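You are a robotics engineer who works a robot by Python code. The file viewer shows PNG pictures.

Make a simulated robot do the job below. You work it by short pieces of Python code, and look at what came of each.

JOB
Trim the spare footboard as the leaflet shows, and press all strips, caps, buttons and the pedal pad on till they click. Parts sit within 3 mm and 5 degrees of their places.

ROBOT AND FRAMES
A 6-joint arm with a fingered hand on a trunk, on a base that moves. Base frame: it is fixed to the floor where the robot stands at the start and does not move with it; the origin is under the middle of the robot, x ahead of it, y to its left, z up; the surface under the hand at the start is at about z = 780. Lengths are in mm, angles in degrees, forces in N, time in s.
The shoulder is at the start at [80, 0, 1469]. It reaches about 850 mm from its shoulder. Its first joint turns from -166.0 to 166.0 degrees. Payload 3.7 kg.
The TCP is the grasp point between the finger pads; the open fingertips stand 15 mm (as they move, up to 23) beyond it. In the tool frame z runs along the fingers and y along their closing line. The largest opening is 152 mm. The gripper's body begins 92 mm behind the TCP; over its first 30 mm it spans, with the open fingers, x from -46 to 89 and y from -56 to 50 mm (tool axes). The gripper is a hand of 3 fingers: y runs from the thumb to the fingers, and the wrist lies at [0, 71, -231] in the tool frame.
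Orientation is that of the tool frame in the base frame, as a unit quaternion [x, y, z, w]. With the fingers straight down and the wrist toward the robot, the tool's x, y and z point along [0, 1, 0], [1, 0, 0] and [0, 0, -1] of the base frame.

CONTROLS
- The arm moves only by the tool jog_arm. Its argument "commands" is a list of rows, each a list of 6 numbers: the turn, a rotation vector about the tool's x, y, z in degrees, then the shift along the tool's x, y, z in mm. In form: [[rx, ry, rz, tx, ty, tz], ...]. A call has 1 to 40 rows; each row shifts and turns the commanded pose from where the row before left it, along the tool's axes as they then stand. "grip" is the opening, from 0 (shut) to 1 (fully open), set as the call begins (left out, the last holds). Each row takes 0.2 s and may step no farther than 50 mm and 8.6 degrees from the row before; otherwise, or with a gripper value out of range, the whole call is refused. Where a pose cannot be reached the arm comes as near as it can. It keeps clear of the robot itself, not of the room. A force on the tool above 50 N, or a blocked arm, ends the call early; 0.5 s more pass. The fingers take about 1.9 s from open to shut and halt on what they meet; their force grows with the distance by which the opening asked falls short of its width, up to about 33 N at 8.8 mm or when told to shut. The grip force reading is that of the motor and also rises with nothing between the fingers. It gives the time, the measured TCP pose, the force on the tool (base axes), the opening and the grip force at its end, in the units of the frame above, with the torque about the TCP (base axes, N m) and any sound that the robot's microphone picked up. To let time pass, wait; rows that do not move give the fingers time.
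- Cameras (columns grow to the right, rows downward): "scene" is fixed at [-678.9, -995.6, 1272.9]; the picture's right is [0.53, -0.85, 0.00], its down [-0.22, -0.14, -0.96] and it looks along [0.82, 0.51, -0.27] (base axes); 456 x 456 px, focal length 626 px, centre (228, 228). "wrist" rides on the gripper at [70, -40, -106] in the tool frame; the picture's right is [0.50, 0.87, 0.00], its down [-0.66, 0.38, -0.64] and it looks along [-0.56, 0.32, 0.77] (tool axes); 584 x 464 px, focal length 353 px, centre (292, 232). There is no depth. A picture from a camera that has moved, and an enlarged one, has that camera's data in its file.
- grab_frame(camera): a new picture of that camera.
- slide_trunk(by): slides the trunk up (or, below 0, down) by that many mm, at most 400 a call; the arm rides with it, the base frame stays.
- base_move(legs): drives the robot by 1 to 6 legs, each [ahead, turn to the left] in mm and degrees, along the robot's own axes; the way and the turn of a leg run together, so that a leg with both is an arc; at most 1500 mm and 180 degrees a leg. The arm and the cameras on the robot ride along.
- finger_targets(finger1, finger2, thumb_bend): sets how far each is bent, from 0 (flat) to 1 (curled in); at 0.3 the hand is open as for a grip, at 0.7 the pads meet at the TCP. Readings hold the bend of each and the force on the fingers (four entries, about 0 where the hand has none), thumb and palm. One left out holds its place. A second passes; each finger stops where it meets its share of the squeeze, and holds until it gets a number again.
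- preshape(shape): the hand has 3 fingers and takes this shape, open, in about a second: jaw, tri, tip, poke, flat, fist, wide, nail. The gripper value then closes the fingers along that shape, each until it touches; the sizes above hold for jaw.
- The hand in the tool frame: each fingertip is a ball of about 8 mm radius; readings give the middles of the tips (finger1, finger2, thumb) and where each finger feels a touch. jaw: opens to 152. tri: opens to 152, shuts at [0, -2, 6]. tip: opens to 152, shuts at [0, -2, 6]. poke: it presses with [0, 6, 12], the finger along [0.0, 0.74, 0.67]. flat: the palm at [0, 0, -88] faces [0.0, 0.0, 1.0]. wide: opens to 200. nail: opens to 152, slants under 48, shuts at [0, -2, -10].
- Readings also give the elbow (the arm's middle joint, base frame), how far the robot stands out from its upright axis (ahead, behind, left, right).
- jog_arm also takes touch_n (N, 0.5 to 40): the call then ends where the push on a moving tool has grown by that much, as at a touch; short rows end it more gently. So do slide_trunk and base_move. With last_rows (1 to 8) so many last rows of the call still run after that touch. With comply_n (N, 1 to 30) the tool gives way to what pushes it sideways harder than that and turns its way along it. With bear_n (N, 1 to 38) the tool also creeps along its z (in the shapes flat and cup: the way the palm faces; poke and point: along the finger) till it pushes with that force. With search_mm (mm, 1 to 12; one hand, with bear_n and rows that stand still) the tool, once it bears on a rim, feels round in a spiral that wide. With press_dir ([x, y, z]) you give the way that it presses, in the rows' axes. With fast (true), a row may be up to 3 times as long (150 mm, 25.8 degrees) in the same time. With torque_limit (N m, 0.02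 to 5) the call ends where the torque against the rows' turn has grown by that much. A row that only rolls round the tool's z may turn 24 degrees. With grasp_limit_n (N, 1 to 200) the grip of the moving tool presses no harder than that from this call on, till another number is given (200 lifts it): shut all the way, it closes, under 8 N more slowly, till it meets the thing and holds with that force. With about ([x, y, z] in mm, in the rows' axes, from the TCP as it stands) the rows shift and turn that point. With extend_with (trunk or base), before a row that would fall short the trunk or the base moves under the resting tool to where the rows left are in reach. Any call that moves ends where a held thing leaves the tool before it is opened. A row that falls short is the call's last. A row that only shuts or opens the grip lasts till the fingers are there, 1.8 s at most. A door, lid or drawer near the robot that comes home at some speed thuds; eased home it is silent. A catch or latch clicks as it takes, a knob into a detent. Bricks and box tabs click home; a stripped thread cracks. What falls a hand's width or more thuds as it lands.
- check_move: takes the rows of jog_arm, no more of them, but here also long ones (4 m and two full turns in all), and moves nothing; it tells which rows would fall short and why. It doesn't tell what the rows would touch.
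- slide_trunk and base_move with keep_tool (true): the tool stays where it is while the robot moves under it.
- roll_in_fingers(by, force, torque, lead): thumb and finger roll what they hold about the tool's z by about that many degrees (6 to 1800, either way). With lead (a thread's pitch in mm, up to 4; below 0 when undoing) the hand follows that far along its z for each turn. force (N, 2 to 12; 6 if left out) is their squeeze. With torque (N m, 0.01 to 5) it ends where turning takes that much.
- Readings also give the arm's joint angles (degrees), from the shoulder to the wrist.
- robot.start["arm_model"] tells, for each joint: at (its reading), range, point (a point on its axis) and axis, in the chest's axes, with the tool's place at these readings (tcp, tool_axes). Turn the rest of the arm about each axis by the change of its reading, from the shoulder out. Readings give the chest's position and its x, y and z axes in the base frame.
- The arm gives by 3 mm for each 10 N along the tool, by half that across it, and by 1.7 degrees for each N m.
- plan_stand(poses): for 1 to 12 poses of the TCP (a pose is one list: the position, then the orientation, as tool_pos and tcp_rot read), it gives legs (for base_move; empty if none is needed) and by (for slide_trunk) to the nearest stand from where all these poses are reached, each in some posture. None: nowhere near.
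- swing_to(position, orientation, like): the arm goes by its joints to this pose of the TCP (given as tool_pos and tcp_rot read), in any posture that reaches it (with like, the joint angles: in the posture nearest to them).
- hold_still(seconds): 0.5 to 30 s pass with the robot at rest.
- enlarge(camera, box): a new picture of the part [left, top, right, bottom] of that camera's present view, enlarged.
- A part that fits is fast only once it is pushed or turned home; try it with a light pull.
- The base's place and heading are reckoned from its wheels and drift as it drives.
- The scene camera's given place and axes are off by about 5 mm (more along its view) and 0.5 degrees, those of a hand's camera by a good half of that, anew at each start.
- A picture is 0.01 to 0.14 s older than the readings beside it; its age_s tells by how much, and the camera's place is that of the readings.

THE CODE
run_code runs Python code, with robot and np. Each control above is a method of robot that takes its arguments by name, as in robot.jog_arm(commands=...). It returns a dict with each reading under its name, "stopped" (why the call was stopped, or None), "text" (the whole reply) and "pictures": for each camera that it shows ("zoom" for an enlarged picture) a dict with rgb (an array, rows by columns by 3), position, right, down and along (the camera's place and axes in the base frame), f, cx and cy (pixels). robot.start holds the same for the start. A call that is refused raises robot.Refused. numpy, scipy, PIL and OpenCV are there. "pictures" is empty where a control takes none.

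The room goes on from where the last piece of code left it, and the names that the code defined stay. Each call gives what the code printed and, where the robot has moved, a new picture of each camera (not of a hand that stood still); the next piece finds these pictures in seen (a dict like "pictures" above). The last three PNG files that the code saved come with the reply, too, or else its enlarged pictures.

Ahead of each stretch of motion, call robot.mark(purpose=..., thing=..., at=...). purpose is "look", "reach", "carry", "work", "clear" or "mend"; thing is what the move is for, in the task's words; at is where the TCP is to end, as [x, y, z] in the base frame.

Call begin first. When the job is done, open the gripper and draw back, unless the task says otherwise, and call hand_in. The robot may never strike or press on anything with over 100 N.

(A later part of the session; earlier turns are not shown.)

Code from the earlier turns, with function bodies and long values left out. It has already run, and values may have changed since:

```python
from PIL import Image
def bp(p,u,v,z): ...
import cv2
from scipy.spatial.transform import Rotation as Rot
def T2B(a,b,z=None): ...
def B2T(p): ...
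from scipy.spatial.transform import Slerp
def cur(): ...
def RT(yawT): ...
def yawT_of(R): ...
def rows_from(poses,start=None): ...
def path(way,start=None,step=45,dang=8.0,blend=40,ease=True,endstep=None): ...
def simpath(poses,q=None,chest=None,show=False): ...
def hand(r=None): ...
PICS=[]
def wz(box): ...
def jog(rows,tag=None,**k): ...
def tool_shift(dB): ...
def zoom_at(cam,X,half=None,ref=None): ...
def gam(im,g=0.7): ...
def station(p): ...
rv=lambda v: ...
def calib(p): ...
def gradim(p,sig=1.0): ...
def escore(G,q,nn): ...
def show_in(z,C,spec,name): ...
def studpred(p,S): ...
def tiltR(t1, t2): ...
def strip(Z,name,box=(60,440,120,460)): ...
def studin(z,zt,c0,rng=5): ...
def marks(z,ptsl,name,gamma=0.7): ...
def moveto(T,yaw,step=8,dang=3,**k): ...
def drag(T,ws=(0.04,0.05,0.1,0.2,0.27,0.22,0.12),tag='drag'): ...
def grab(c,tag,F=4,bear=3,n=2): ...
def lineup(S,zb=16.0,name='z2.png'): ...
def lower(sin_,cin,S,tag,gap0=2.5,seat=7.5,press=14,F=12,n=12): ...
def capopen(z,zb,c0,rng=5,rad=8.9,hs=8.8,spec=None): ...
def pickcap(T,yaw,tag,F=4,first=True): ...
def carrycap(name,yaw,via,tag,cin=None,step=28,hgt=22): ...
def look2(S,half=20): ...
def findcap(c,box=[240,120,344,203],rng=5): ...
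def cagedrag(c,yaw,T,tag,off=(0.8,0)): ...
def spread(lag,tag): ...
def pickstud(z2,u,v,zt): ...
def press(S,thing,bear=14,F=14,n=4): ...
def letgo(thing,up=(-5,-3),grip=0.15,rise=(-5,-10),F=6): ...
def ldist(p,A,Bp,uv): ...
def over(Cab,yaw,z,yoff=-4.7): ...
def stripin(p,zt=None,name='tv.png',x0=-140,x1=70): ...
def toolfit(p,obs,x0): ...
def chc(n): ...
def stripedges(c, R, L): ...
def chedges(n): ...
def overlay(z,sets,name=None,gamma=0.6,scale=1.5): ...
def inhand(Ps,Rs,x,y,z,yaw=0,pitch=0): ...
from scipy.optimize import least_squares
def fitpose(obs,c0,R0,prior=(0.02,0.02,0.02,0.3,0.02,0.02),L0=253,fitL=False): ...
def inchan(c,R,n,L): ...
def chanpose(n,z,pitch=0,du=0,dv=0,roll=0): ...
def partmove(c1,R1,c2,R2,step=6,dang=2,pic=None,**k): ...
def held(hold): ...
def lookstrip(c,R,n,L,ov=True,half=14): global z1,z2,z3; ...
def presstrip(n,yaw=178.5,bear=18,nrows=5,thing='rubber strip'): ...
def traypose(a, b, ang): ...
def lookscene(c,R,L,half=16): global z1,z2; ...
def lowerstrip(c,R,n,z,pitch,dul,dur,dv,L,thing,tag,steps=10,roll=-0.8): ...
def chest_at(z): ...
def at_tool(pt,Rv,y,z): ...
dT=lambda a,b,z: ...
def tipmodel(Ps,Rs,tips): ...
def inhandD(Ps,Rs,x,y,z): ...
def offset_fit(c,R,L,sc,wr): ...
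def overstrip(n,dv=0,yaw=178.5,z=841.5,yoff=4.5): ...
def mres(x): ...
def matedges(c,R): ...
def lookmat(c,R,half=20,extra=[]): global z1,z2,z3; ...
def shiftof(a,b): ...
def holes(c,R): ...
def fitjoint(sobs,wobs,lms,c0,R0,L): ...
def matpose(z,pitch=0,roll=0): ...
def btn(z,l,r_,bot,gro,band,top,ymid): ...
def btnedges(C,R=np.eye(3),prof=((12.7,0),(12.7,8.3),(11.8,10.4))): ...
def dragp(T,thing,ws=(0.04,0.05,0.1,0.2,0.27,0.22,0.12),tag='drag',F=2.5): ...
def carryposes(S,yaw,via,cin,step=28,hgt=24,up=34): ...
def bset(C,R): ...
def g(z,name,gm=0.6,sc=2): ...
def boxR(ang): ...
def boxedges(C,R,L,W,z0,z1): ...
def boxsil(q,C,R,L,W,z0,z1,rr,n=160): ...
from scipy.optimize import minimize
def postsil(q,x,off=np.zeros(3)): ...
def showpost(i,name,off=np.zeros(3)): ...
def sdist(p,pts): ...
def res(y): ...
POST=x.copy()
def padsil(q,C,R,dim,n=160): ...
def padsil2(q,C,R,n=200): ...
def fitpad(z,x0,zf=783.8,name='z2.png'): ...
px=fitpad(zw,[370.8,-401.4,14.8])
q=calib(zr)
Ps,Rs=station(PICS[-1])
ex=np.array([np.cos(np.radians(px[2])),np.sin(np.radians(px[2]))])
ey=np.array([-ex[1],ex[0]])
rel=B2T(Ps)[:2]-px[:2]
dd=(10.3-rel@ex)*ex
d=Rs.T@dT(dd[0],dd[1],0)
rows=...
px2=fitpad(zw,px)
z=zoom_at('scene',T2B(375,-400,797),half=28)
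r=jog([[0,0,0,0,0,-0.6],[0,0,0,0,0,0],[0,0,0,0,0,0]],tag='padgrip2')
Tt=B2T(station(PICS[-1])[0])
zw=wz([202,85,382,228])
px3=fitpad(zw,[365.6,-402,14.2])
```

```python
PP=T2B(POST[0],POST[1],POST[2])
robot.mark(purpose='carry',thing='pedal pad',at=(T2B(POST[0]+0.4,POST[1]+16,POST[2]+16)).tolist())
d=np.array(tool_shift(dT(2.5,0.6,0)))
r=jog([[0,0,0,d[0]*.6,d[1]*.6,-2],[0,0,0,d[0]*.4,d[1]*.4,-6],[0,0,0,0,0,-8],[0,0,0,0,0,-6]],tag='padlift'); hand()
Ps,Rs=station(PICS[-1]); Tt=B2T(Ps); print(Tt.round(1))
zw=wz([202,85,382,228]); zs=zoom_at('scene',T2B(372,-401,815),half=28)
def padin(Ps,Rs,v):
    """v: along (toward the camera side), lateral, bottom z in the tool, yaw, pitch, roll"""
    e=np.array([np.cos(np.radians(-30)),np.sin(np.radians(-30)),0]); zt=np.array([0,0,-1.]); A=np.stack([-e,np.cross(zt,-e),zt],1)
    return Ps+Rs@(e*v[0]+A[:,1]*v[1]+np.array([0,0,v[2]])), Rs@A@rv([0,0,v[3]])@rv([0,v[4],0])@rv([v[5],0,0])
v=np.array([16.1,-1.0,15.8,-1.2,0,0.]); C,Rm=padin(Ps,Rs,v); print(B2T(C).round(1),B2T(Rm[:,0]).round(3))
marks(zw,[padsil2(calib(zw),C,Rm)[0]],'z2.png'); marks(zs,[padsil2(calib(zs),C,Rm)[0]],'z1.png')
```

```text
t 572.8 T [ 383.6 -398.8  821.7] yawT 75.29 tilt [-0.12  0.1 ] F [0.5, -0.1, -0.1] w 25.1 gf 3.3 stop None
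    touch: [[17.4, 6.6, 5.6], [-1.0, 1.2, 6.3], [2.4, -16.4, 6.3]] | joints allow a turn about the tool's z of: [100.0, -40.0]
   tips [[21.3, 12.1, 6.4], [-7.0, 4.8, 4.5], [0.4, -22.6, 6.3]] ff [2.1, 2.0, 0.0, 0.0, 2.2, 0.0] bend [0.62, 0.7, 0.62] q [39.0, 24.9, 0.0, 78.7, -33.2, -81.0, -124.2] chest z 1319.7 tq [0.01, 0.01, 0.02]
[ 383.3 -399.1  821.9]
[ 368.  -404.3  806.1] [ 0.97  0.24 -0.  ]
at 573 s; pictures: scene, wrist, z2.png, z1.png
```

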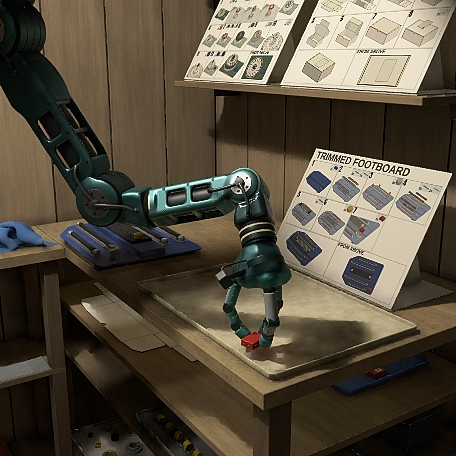

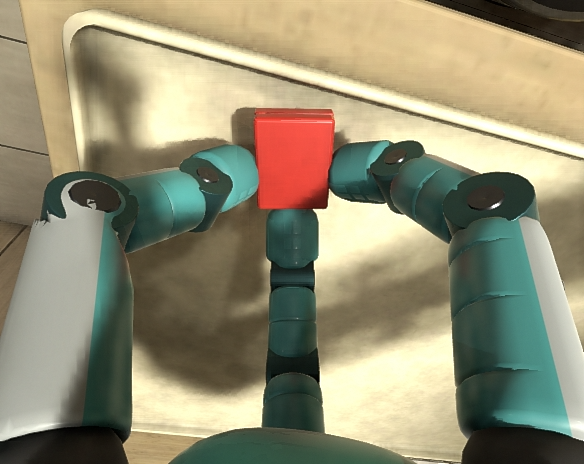

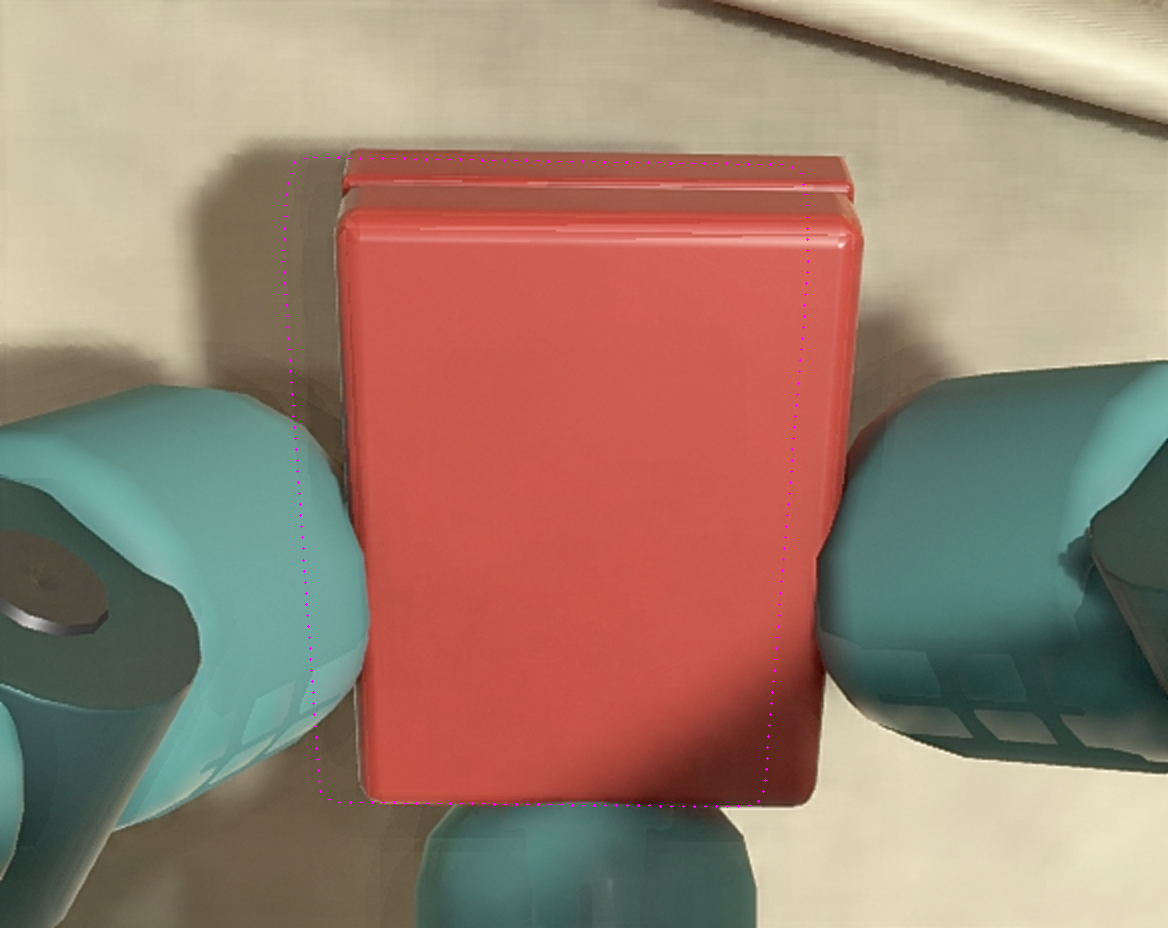

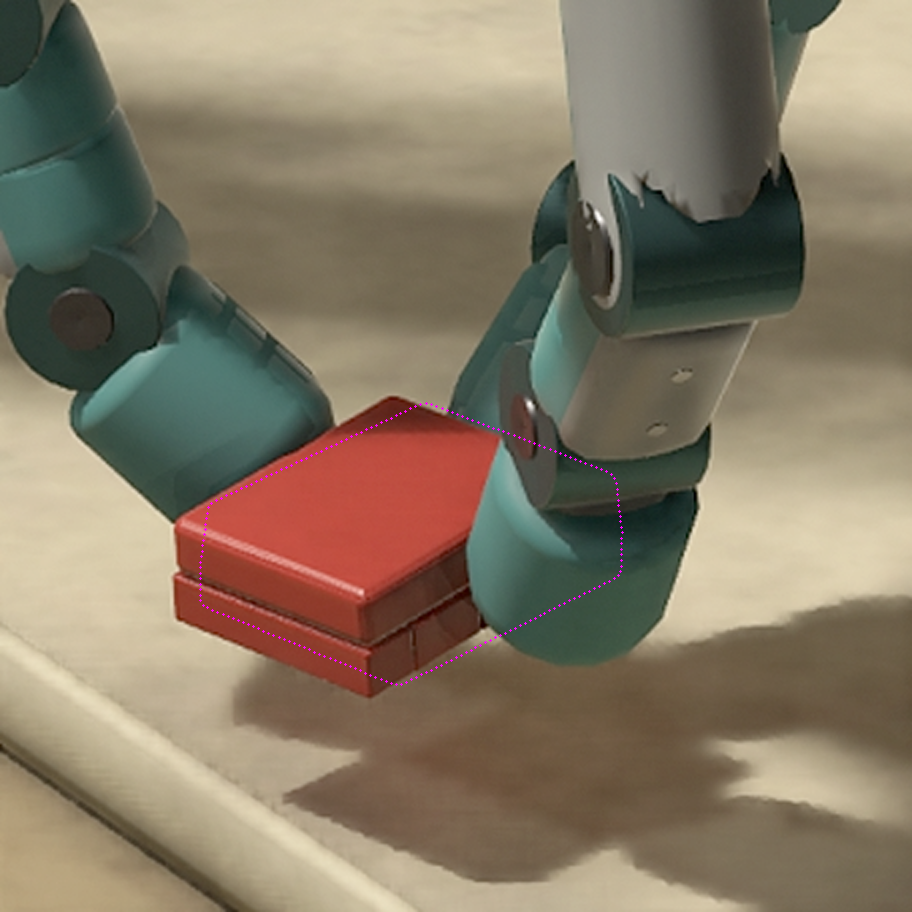

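```python
def redpts(z,thr=1.55,excl=6):
    """outline points of the red pad that do not border on a finger"""
    im=cv2.GaussianBlur(z['rgb'].astype(np.float32),(0,0),0.8); Rr,Gg,Bb=im[...,0],im[...,1],im[...,2]
    m=(Rr>thr*Gg)&(Rr>45); m=cv2.morphologyEx(m.astype(np.uint8),cv2.MORPH_CLOSE,np.ones((7,7),np.uint8))
    n,l,st,_=cv2.connectedComponentsWithStats(m); k=1+np.argmax(st[1:,4]); m=(l==k).astype(np.uint8)
    fing=((Gg>Rr*1.08)&(Bb>Rr*1.0)).astype(np.uint8); fing=cv2.dilate(fing,np.ones((2*excl+1,)*2,np.uint8))
    c=max(cv2.findContours(m,cv2.RETR_EXTERNAL,cv2.CHAIN_APPROX_NONE)[0],key=len).reshape(-1,2)
    c=c[fing[c[:,1],c[:,0]]==0][::6]; return c+0.5
def fitpadin(zw,zs,v0,Ps,Rs,wprior=(0,0,0,0,0,0)):
    qw,qs=calib(zw),calib(zs); v=np.r_[v0,0,0,0]
    for sig in (5,2.5,1.3):
        Gw,Gs=gradim(zw,sig),gradim(zs,sig*0.6)
        def f(v):
            C,Rm=padin(Ps,Rs,v[:6]); return -escore(Gw,*padsil2(qw,C,Rm))*np.sqrt(sig)-escore(Gs,*padsil2(qs,C+v[6:],Rm))*np.sqrt(sig*0.6)+0.002*np.sum((v[6:]/0.6)**2)
        v=minimize(f,v,method='Powell',options=dict(xtol=0.02,ftol=1e-5,maxiter=6,direc=np.eye(9)*0.1*sig),bounds=[(a-0.45*sig*b,a+0.45*sig*b) for a,b in zip(v,(1,1,1,2,3,3,.6,.6,.6))]).x
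    C,Rm=padin(Ps,Rs,v[:6]); marks(zw,[padsil2(qw,C,Rm)[0]],'z2.png'); marks(zs,[padsil2(qs,C+v[6:],Rm)[0]],'z1.png'); return v
# by hand-picked outline points (pixels of the doubled pictures)
def fitpts(obs,v0,Ps,Rs,sd=0.6,prior=None):
    qs=[calib(z) for z,_ in obs]
    def res(v):
        C,Rm=padin(Ps,Rs,v[:6]); o=[]
        for j,(q,(z,pts)) in enumerate(zip(qs,obs)):
            sc=np.linalg.norm(C-q['position'])/q['f']; off=v[6:] if z.get('cam')=='scene' else 0
            o+=list(sdist(padsil2(q,C+off,Rm,n=500)[0],np.array(pts)/2)*sc/0.1)
        o+=list(v[6:]/sd)
        if prior is not None: o+=list((v[:6]-v0)/np.array(prior))
        return np.array(o)
    s=least_squares(res,np.r_[v0,0,0,0],jac=lambda y:np.stack([(res(y+0.04*e)-res(y-0.04*e))/0.08 for e in np.eye(len(y))],1)); v=s.x
    print('rms',np.sqrt(np.mean(s.fun**2)).round(2),'sd',np.sqrt(np.diag(np.linalg.inv(s.jac.T@s.jac)))[:6].round(2))
    C,Rm=padin(Ps,Rs,v[:6])
    for (z,_),q in zip(obs,qs):
        sc=z.get('cam')=='scene'; marks(z,[padsil2(q,C+(v[6:] if sc else 0),Rm)[0]],'z1.png' if sc else 'z2.png')
    return v
v=fitpts([(zw,[(380,150),(800,156),(337,260),(347,480),(360,770),(862,260),(849,450),(819,770),(400,803),(780,807)]),(zs,[(176,545),(175,600),(200,629),(350,688),(400,680),(470,638),(220,492),(360,411),(410,402),(485,429)])],np.array([16.1,1.3,16,-1.2,-3,0.]),Ps,Rs)
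print(v.round(2))
```

```text
rms 1.31 sd [0.12 0.06 0.21 0.14 0.23 0.28]
[16.4   1.74 15.15 -1.03 -4.22 -0.25 -0.65  0.13 -1.16]
at 573 s; pictures: z2.png, z1.png
```

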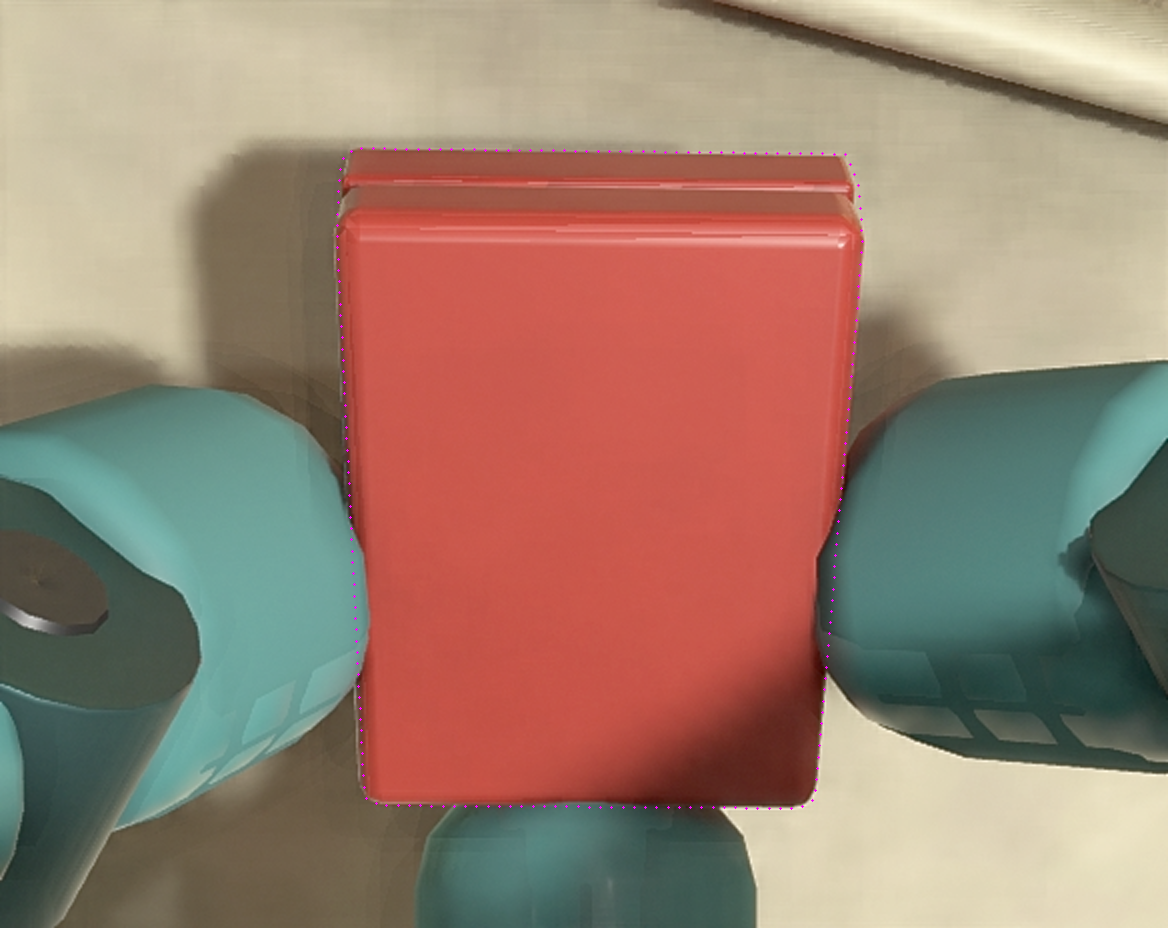

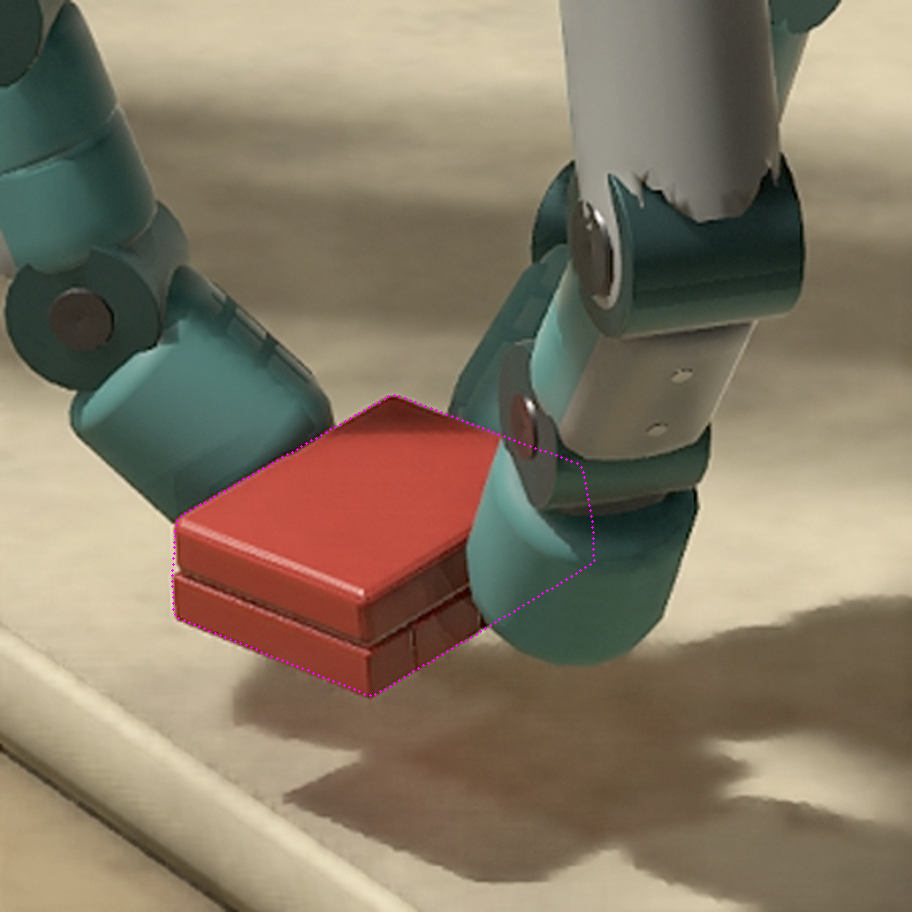

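```python
def toolfor(v,C,Rm):
    c,R=padin(np.zeros(3),np.eye(3),v); Rt=Rm@R.T; return C-Rt@c,Rt
vh=v[:6].copy(); vh[2]=15.9
for hgt in (26,22,0):
    Pt,Rt=toolfor(vh,PP+[0,0,hgt],boxR(88.5)); print(B2T(Pt).round(1),yawT_of(Rt),simpath([(Pt,Rt)],q=[-50,10,0,120,-35,-105,-140]))
Pt,Rt=toolfor(vh,PP+[0,0,25],boxR(88.5))
P,R=cur()
poses=path([(P+[0,0,14],R),(T2B(385,-250,866),RT(102)),(T2B(375,-30,880),RT(138)),(T2B(352,110,884),Rot.from_matrix([RT(150),Rt]).mean().as_matrix()),(Pt,Rt)],step=26,dang=5,blend=36)
print(len(poses)); s=simpath(poses,show=True); print(s)
```

```text
[342.5 172.3 876.1] 149.59863564219975 {'err': np.float64(0.0), 'elbow_z': 981, 'j6': -114, 'j7': 122, 'q': array([ -61.5 ,    3.9 ,    0.  ,  121.35,  -47.09, -114.03, -122.38])}
[342.5 172.3 872.1] 149.59863564219975 {'err': np.float64(0.0), 'elbow_z': 981, 'j6': -113, 'j7': 122, 'q': array([ -61.5 ,    3.58,    0.  ,  120.78,  -46.8 , -113.42, -121.66])}
[342.5 172.3 850.1] 149.59863564219975 {'err': np.float64(0.0), 'elbow_z': 980, 'j6': -110, 'j7': 118, 'q': array([ -61.49,    2.02,    0.  ,  117.44,  -45.39, -110.02, -117.86])}
25
[ 384. -395.  833.] 76 [  39.   24.    0.   82.  -33.  -83. -126.] 0.0 [ 149. -216. 1023.]
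[ 384. -372.  841.] 80 [  37.   21.    0.   89.  -32.  -85. -130.] 0.0 [ 148. -197. 1013.]
[ 384. -347.  846.] 85 [  35.   18.    0.   96.  -30.  -87. -134.] 0.0 [ 146. -179. 1005.]
[ 384. -323.  851.] 89 [  33.   15.    0.  102.  -29.  -88. -137.] 0.0 [ 144. -161.  998.]
[ 385. -298.  856.] 93 [  30.   12.    0.  107.  -28.  -89. -139.] 0.0 [ 141. -144.  993.]
[ 385. -274.  861.] 98 [  28.    9.    0.  112.  -28.  -91. -142.] 0.0 [ 138. -129.  988.]
[ 385. -249.  865.] 102 [  25.    7.    0.  116.  -27.  -92. -144.] 0.0 [ 134. -114.  985.]
[ 384. -224.  868.] 106 [  21.    4.    0.  120.  -26.  -92. -145.] 0.0 [ 129. -100.  982.]
[ 383. -199.  869.] 110 [  18.    2.    0.  123.  -26.  -93. -146.] 0.0 [123. -87. 979.]
[ 382. -174.  871.] 114 [  14.   -1.    0.  126.  -26.  -94. -146.] 0.0 [116. -75. 978.]
[ 380. -149.  872.] 119 [  10.   -3.    0.  129.  -26.  -94. -146.] 0.0 [109. -65. 977.]
[ 379. -124.  874.] 123 [   5.   -4.    0.  131.  -27.  -95. -146.] 0.0 [102. -58. 977.]
[378. -99. 876.] 127 [  -0.   -6.    0.  133.  -27.  -96. -146.] 0.0 [ 95. -52. 977.]
[377. -74. 877.] 131 [  -5.   -7.    0.  134.  -28.  -96. -145.] 0.0 [ 90. -49. 977.]
[376. -49. 879.] 135 [ -11.   -7.    0.  135.  -29.  -97. -144.] 0.0 [ 86. -48. 977.]
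[374. -24. 880.] 138 [ -17.   -8.    0.  136.  -30.  -99. -142.] 0.0 [ 83. -49. 977.]
[370.   1. 881.] 141 [ -23.   -8.    0.  136.  -33. -100. -140.] 0.0 [ 83. -50. 977.]
[366.  25. 882.] 143 [ -30.   -7.    0.  136.  -35. -102. -137.] 0.0 [ 85. -51. 977.]
[362.  50. 882.] 145 [ -36.   -6.    0.  135.  -37. -105. -135.] 0.0 [ 91. -52. 977.]
[358.  75. 883.] 147 [ -42.   -5.    0.  134.  -39. -107. -133.] 0.0 [ 99. -51. 977.]
[354. 100. 884.] 149 [ -48.   -3.    0.  132.  -41. -109. -131.] 0.0 [109. -48. 977.]
[350. 124. 882.] 150 [ -53.   -1.    0.  129.  -43. -110. -128.] 0.0 [120. -42. 978.]
[346. 149. 878.] 150 [ -58.    1.    0.  125.  -45. -112. -125.] 0.0 [133. -34. 979.]
[344. 165. 876.] 150 [ -60.    3.    0.  123.  -47. -113. -123.] 0.0 [141. -27. 981.]
[342. 172. 875.] 150 [ -61.    4.    0.  121.  -47. -114. -122.] 0.0 [145. -24. 981.]
{'err': np.float64(0.0), 'elbow_z': 977, 'j6': -114, 'j7': 146, 'q': array([ -61.5 ,    3.82,    0.  ,  121.21,  -47.02, -113.88, -122.2 ])}
at 573 s; pictures: none, as the robot has not moved
```

```python
Pt,Rt=toolfor(vh,PP+[0,0,24],boxR(88.5))
poses=path([(P+[0,0,14],R),(T2B(420,-250,866),RT(100)),(T2B(440,-40,880),RT(134)),(T2B(392,118,884),Rot.from_matrix([RT(149),Rt]).mean().as_matrix()),(Pt+dT(6,-8,5),Rt),(Pt,Rt)],step=26,dang=5,blend=44)
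s=simpath(poses,show=True); print(len(poses),s)
rows=rows_from(poses)
print(robot.check_move(commands=rows+[[0,0,0,0,0,26]])['text'])
```

```text
[ 384. -395.  833.] 76 [  39.   24.    0.   82.  -33.  -83. -126.] 0.0 [ 149. -216. 1023.]
[ 390. -372.  841.] 80 [  36.   22.    0.   88.  -32.  -85. -129.] 0.0 [ 151. -201. 1016.]
[ 396. -348.  846.] 84 [  34.   19.    0.   93.  -31.  -87. -131.] 0.0 [ 152. -186. 1009.]
[ 402. -324.  851.] 88 [  31.   17.    0.   98.  -31.  -88. -134.] 0.0 [ 153. -172. 1004.]
[ 408. -300.  856.] 92 [  28.   15.    0.  102.  -30.  -90. -136.] 0.0 [ 154. -159.  999.]
[ 414. -276.  861.] 96 [  25.   13.    0.  106.  -30.  -91. -137.] 0.0 [ 154. -147.  996.]
[ 419. -252.  865.] 100 [  22.   12.    0.  109.  -30.  -92. -139.] 0.0 [ 154. -136.  992.]
[ 422. -227.  868.] 104 [  18.   10.    0.  112.  -29.  -93. -140.] 0.0 [ 153. -124.  989.]
[ 425. -202.  869.] 108 [  15.    8.    0.  115.  -29.  -94. -141.] 0.0 [ 150. -113.  987.]
[ 427. -177.  871.] 112 [  11.    7.    0.  117.  -29.  -94. -141.] 0.0 [ 148. -103.  985.]
[ 429. -152.  873.] 116 [   7.    5.    0.  119.  -29.  -95. -142.] 0.0 [146. -95. 983.]
[ 432. -127.  874.] 120 [   3.    4.    0.  121.  -29.  -96. -142.] 0.0 [144. -87. 982.]
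[ 434. -102.  876.] 124 [  -2.    4.    0.  122.  -29.  -96. -142.] 0.0 [143. -81. 981.]
[436. -77. 878.] 128 [  -6.    3.    0.  123.  -29.  -97. -142.] 0.0 [143. -77. 981.]
[438. -52. 879.] 132 [ -10.    3.    0.  124.  -30.  -97. -142.] 0.0 [144. -72. 981.]
[436. -27. 880.] 135 [ -15.    3.    0.  125.  -31.  -98. -141.] 0.0 [143. -67. 980.]
[429.  -3. 881.] 138 [ -20.    2.    0.  126.  -32. -100. -140.] 0.0 [139. -62. 980.]
[421.  21. 882.] 140 [ -25.    1.    0.  126.  -34. -101. -138.] 0.0 [138. -57. 979.]
[414.  45. 882.] 142 [ -30.    1.    0.  126.  -36. -102. -137.] 0.0 [137. -53. 979.]
[407.  69. 883.] 145 [ -36.    2.    0.  126.  -37. -104. -135.] 0.0 [139. -49. 979.]
[399.  93. 883.] 147 [ -41.    2.    0.  126.  -39. -105. -133.] 0.0 [142. -45. 980.]
[390. 117. 883.] 149 [ -46.    3.    0.  125.  -40. -107. -132.] 0.0 [145. -40. 980.]
[375. 136. 882.] 149 [ -51.    3.    0.  124.  -43. -109. -129.] 0.0 [145. -35. 981.]
[358. 155. 880.] 150 [ -57.    3.    0.  123.  -45. -112. -126.] 0.0 [144. -29. 981.]
[347. 167. 877.] 150 [ -60.    4.    0.  122.  -47. -113. -123.] 0.0 [145. -25. 981.]
[342. 172. 874.] 150 [ -61.    4.    0.  121.  -47. -114. -122.] 0.0 [144. -24. 981.]
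26 {'err': np.float64(0.0), 'elbow_z': 979, 'j6': -114, 'j7': 142, 'q': array([ -61.5 ,    3.74,    0.  ,  121.07,  -46.94, -113.73, -122.02])}
every row is in reach
fingertips at the last pose, as now bent (base frame): [[356.0, 12.0, 841.0], [384.0, 21.0, 841.0], [394.0, -5.0, 841.0]]
at 573 s; pictures: scene, wrist
```

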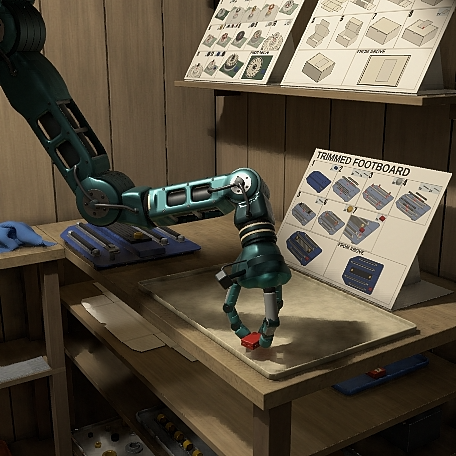

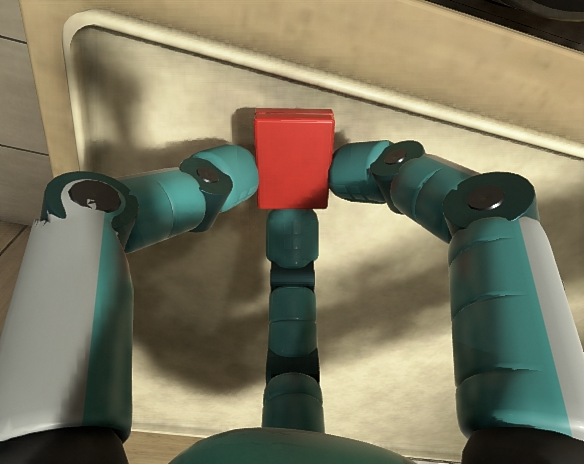

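```python
robot.mark(purpose='carry',thing='pedal pad',at=toolfor(vh,PP,boxR(88.5))[0].tolist())
r=jog(rows,tag='padover'); hand()
Ps,Rs=station(PICS[-1]); print(B2T(Ps).round(1))
zw=wz([192,62,392,221]); zs=zoom_at('scene',PP+[0,0,16],half=20)
C,Rm=padin(Ps,Rs,vh); x=POST
a,b=postsil(calib(zw),POST); marks(zw,[padsil2(calib(zw),C,Rm)[0],a[0],b[0]],'z2.png')
a,b=postsil(calib(zs),POST); marks(zs,[padsil2(calib(zs),C,Rm)[0],a[0],b[0]],'z1.png')
```

```text
t 578.5 T [342.1 171.7 872.1] yawT 149.53 tilt [-0.4  -4.36] F [-0.1, 0.3, -0.2] w 25.1 gf 5.0 stop None
    touch: [[15.7, 5.7, 5.2], [-0.9, 1.5, 6.1], [3.2, -16.4, 4.0]] | joints allow a turn about the tool's z of: [0.0, -60.0]
   tips [[20.6, 11.8, 5.3], [-7.0, 4.8, 4.5], [0.4, -21.9, 4.7]] ff [3.4, 2.6, 0.1, 0.0, 3.6, 0.0] bend [0.62, 0.7, 0.62] q [-61.5, 3.5, 0.0, 120.7, -46.7, -113.4, -121.7] chest z 1319.7 tq [0.01, -0.04, -0.02]
[341.1 172.  872.3]
at 578 s; pictures: scene, wrist, z2.png, z1.png
```

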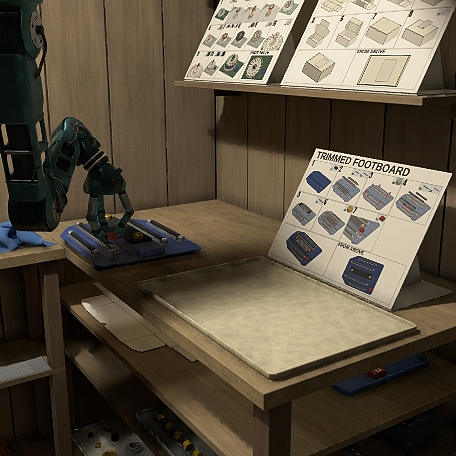

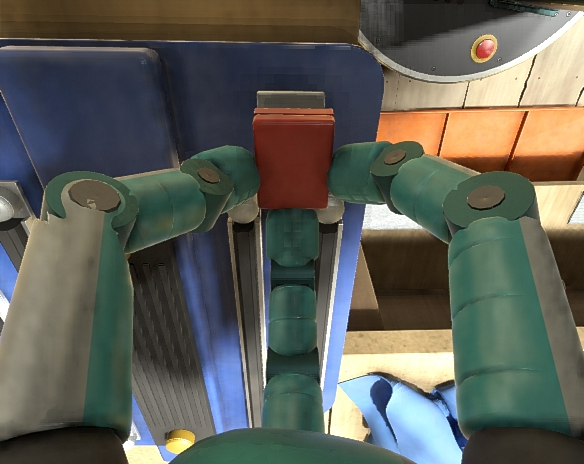

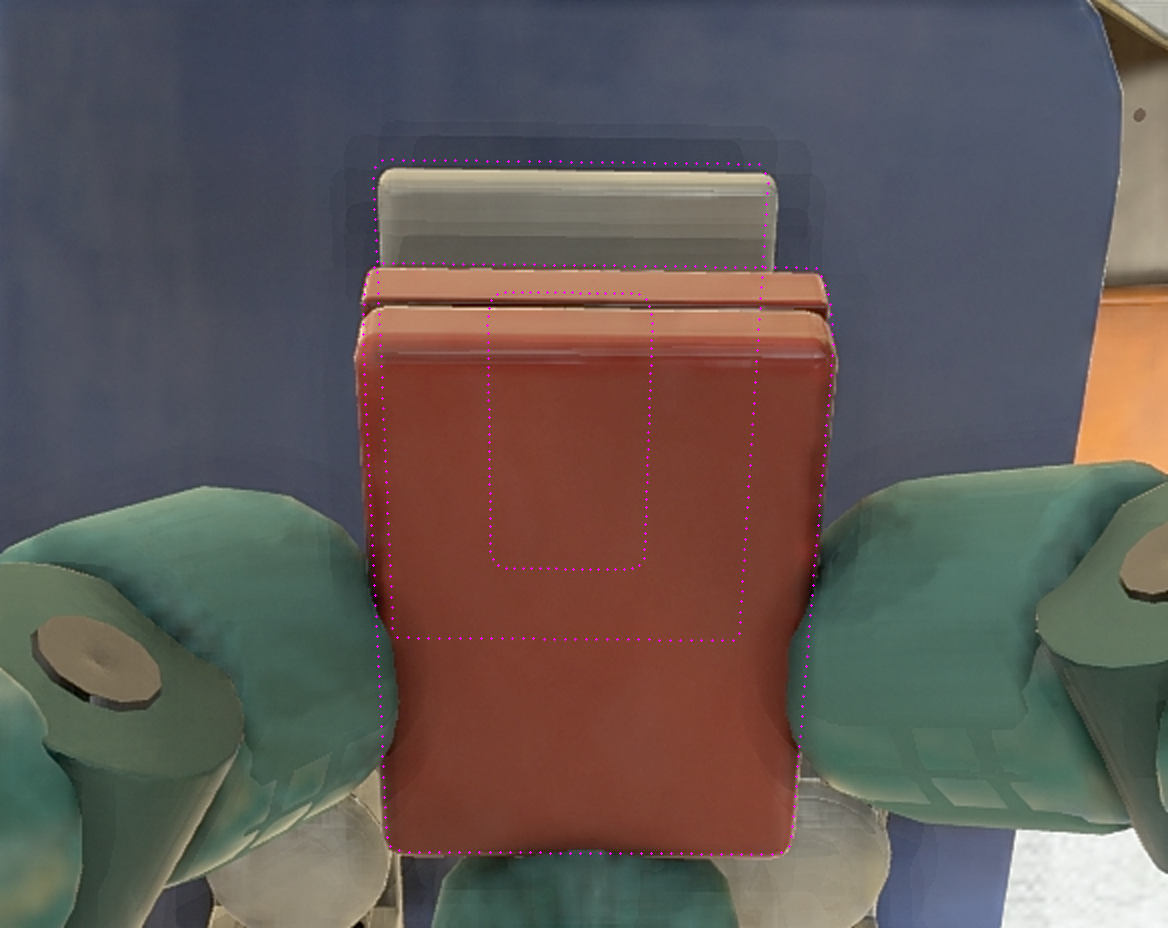

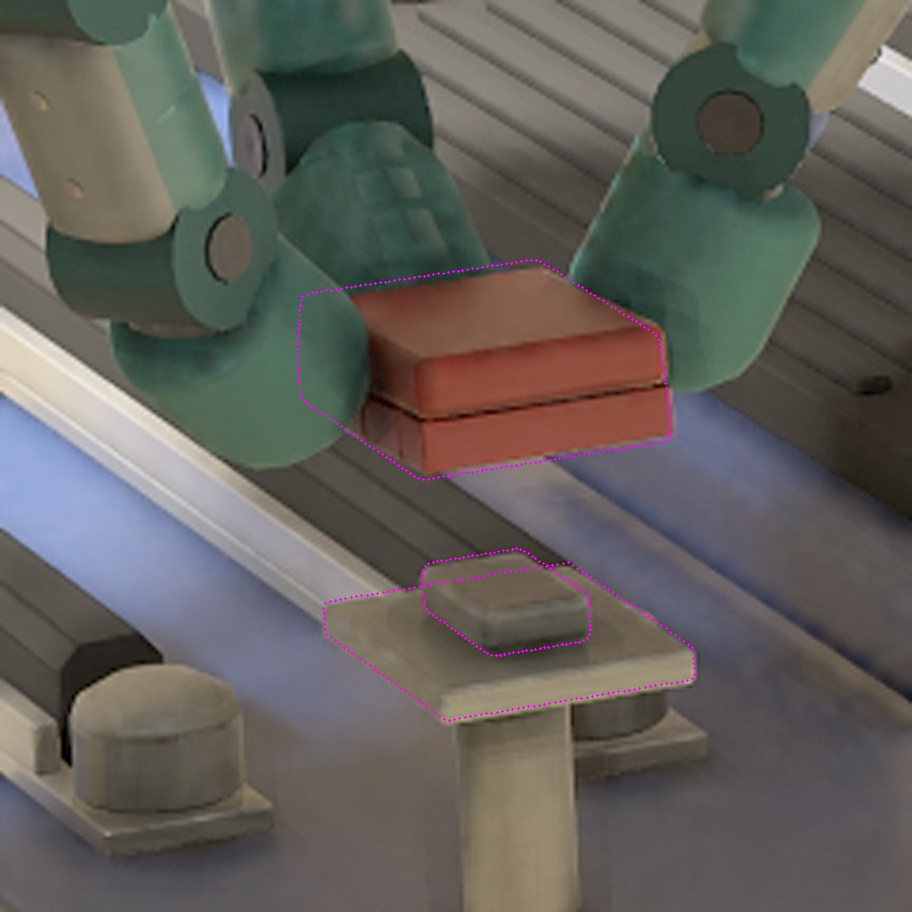

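```python
def fitboth(zw,zs,wpad,wpost,spad,spost,C0,R0):
    qw,qs=calib(zw),calib(zs)
    def mk(y): return C0+y[:3], R0@rv(y[3:6])
    def res(y):
        C,Rm=mk(y); o=[]
        for q,pad,post,off,sd in ((qw,wpad,wpost,y[6:9],0.08),(qs,spad,spost,y[9:12],0.12)):
            sc=np.linalg.norm(C-q['position'])/q['f']
            o+=list(sdist(padsil2(q,C+off,Rm,n=500)[0],np.array(pad)/2)*sc/sd)
            if len(post): o+=list(sdist(boxsil(q,PP+off,boxR(88.5),POST[4],POST[5],-POST[6],0,0.6,n=500)[0],np.array(post)/2)*sc/sd)
        return np.r_[o,y[6:9]/0.6,y[9:12]/0.3]
    s=least_squares(res,np.zeros(12),jac=lambda y:np.stack([(res(y+0.04*e)-res(y-0.04*e))/0.08 for e in np.eye(len(y))],1)); y=s.x
    C,Rm=mk(y); print('rms',np.sqrt(np.mean(s.fun**2)).round(2),'sd',np.sqrt(np.diag(np.linalg.inv(s.jac.T@s.jac)))[:6].round(2),'offs',y[6:].round(2))
    Rp=boxR(88.5); print('pad rel post (along,left,up)',(Rp.T@(C-PP)).round(2),'rot (roll,pitch,yaw)',np.degrees(Rot.from_matrix(Rp.T@Rm).as_rotvec()).round(2))
    for z,q,off,nm in ((zw,qw,y[6:9],'z2.png'),(zs,qs,y[9:12],'z1.png')):
        a,b=postsil(q,POST,off); marks(z,[padsil2(q,C+off,Rm)[0],a[0]],nm)
    return C,Rm,y
Cp,Rp_,y=fitboth(zw,zs,[(390,267),(800,272),(356,360),(368,550),(385,820),(837,370),(823,540),(795,825),(420,855),(760,857)],[(400,169),(750,173),(378,200),(381,255),(777,205),(774,262)],
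 [(380,293),(520,269),(560,278),(640,317),(665,350),(672,420),(640,441),(460,470),(400,458),(365,438)],[(324,620),(380,677),(480,714),(660,686),(695,665),(640,614),(360,597)],C,Rm)
```

```text
rms 1.25 sd [0.07 0.07 0.08 0.25 0.19 0.11] offs [-0.33  0.4   1.51 -0.12  0.11 -0.09]
pad rel post (along,left,up) [-1.11  0.92 22.3 ] rot (roll,pitch,yaw) [0.32 3.12 0.14]
at 578 s; pictures: z2.png, z1.png
```

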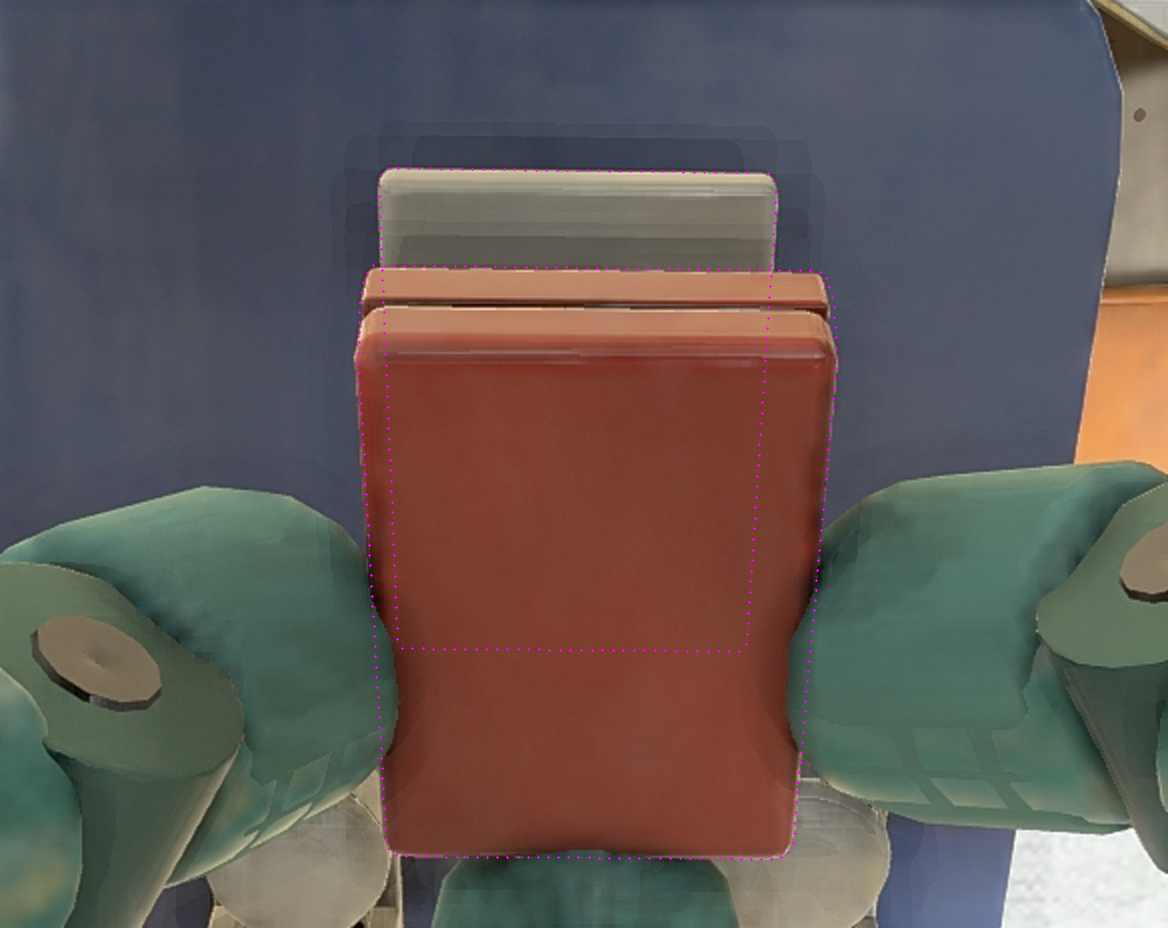

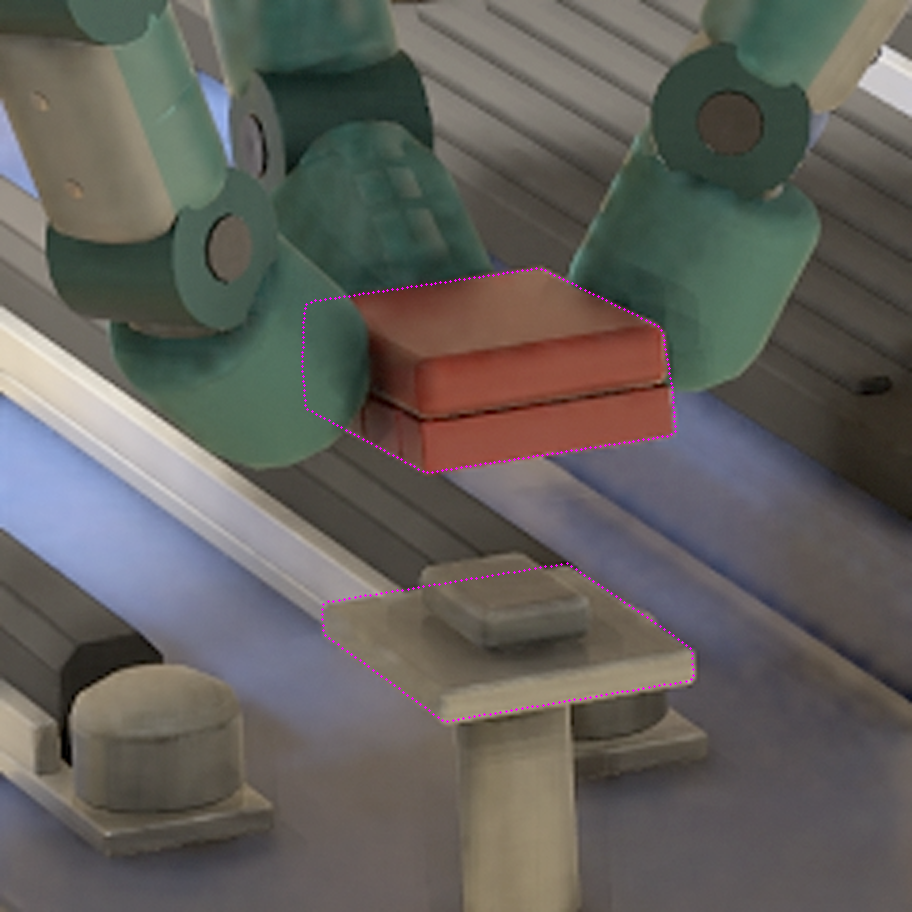

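```python
def padmove(C1,R1,C2,R2,ws=(0.3,0.4,0.22,0.08),**k):
    Ps,Rs=station(PICS[-1]); dR=R2@R1.T; Pn=C2+dR@(Ps-C1); Rn=dR@Rs
    sl=Slerp([0,1],Rot.from_matrix([Rs,Rn])); t=np.cumsum(ws); t/=t[-1]
    poses=[(Ps+(Pn-Ps)*u,sl(min(u,1)).as_matrix()) for u in t]
    s=simpath(poses); assert s['err']<1,s
    return jog(rows_from(poses,(Ps,Rs)),**k)
C2=PP+[0,0,7.6]
r=padmove(Cp,Rp_,C2,boxR(88.5),tag='padnear'); hand()
Ps,Rs=station(PICS[-1]); print(B2T(Ps).round(1))
zw=wz([212,82,372,209]); zs=zoom_at('scene',PP+[0,0,8],half=16)
for z,nm in ((zw,'z2.png'),(zs,'z1.png')): marks(z,[],nm)
```

```text
t 579.8 T [342.2 172.6 857.2] yawT 149.58 tilt [ 0.1  -1.14] F [-0.7, -0.1, 0.4] w 24.9 gf 4.5 stop None
    touch: [[17.4, 6.4, 5.2], [-1.3, 1.6, 6.0], [3.3, -17.0, 5.2]] | joints allow a turn about the tool's z of: [10.0, -60.0]
   tips [[20.6, 11.8, 5.3], [-7.0, 4.8, 4.5], [0.4, -21.9, 4.7]] ff [3.3, 2.6, 0.0, 0.0, 3.6, 0.0] bend [0.62, 0.7, 0.62] q [-60.3, 1.0, 0.0, 120.8, -43.5, -109.7, -117.9] chest z 1319.7 tq [0.0, 0.01, -0.02]
[342.1 172.2 857.6]
at 580 s; pictures: scene, wrist, z2.png, z1.png
```

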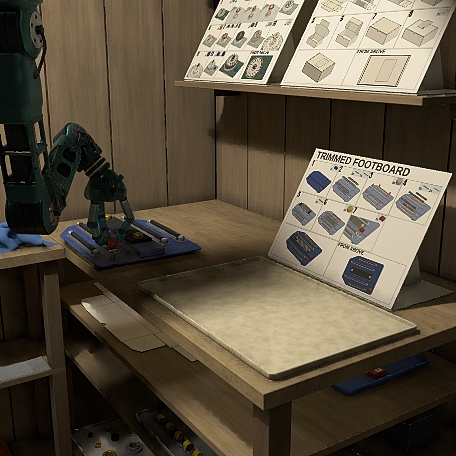

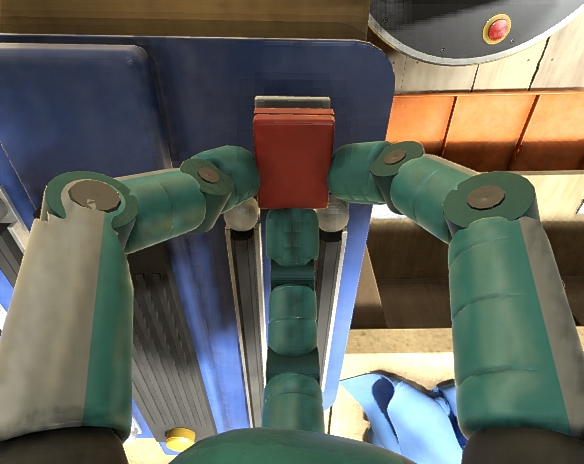

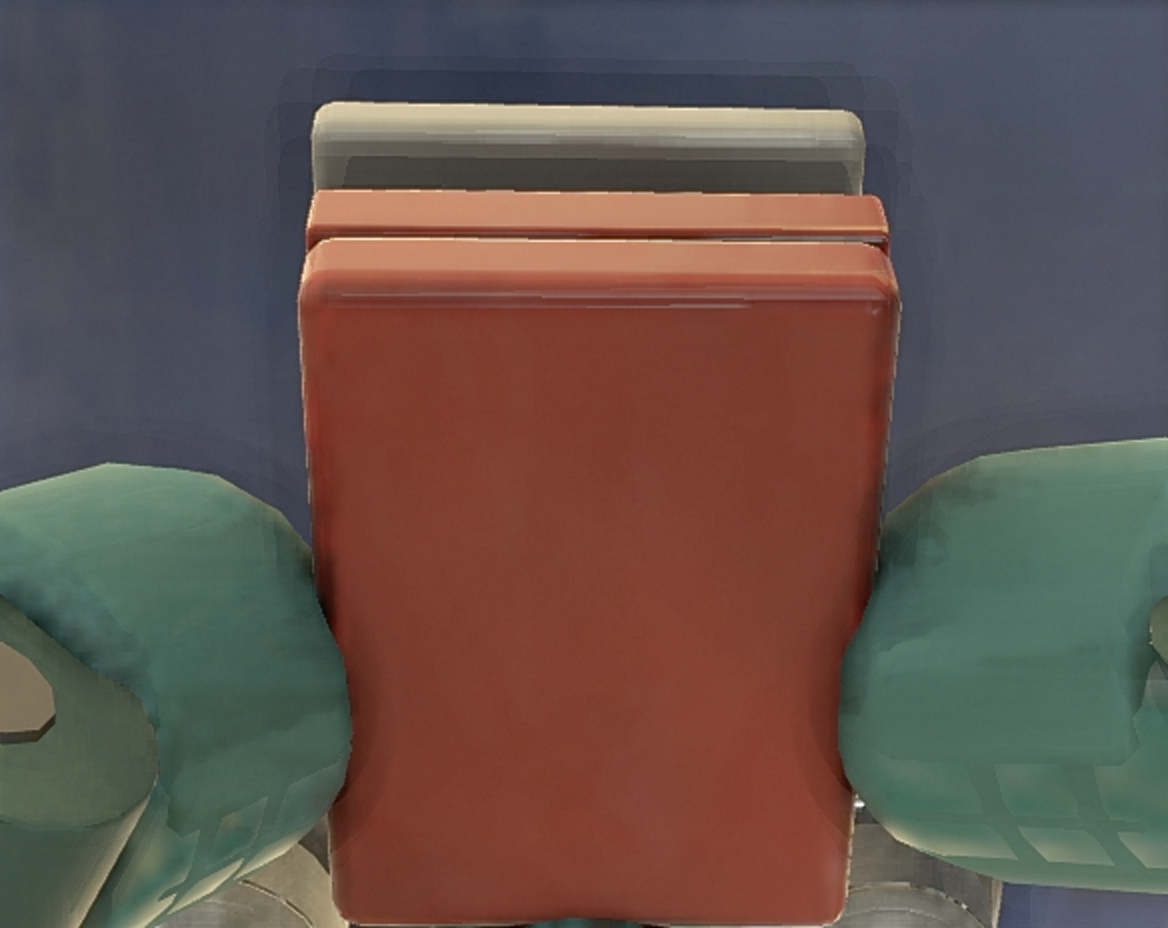

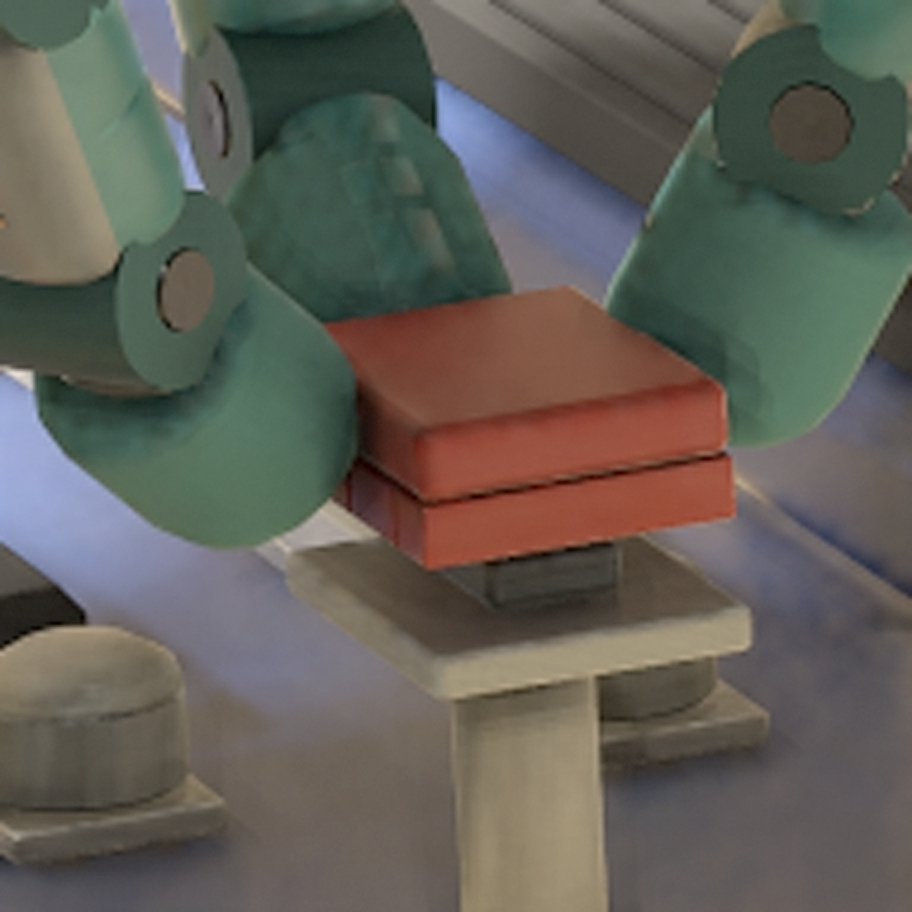

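```python
Cp,Rp_,y=fitboth(zw,zs,[(350,190),(850,196),(298,320),(311,520),(331,880),(902,330),(883,510),(848,880),(380,922),(800,925)],[(350,102),(830,109),(312,140),(314,178),(865,150),(863,183)],
 [(350,321),(540,290),(590,303),(700,372),(727,420),(735,495),(700,523),(460,566),(400,549),(350,512)],[(287,580),(360,641),(480,695),(710,655),(752,628),(700,571),(320,546)],C2,boxR(88.5))
```

```text
rms 1.4 sd [0.07 0.07 0.08 0.26 0.2  0.12] offs [ 0.05 -0.43  0.73 -0.1  -0.05 -0.27]
pad rel post (along,left,up) [0.32 0.45 7.49] rot (roll,pitch,yaw) [-0.11  0.21  0.09]
at 580 s; pictures: z2.png, z1.png
```

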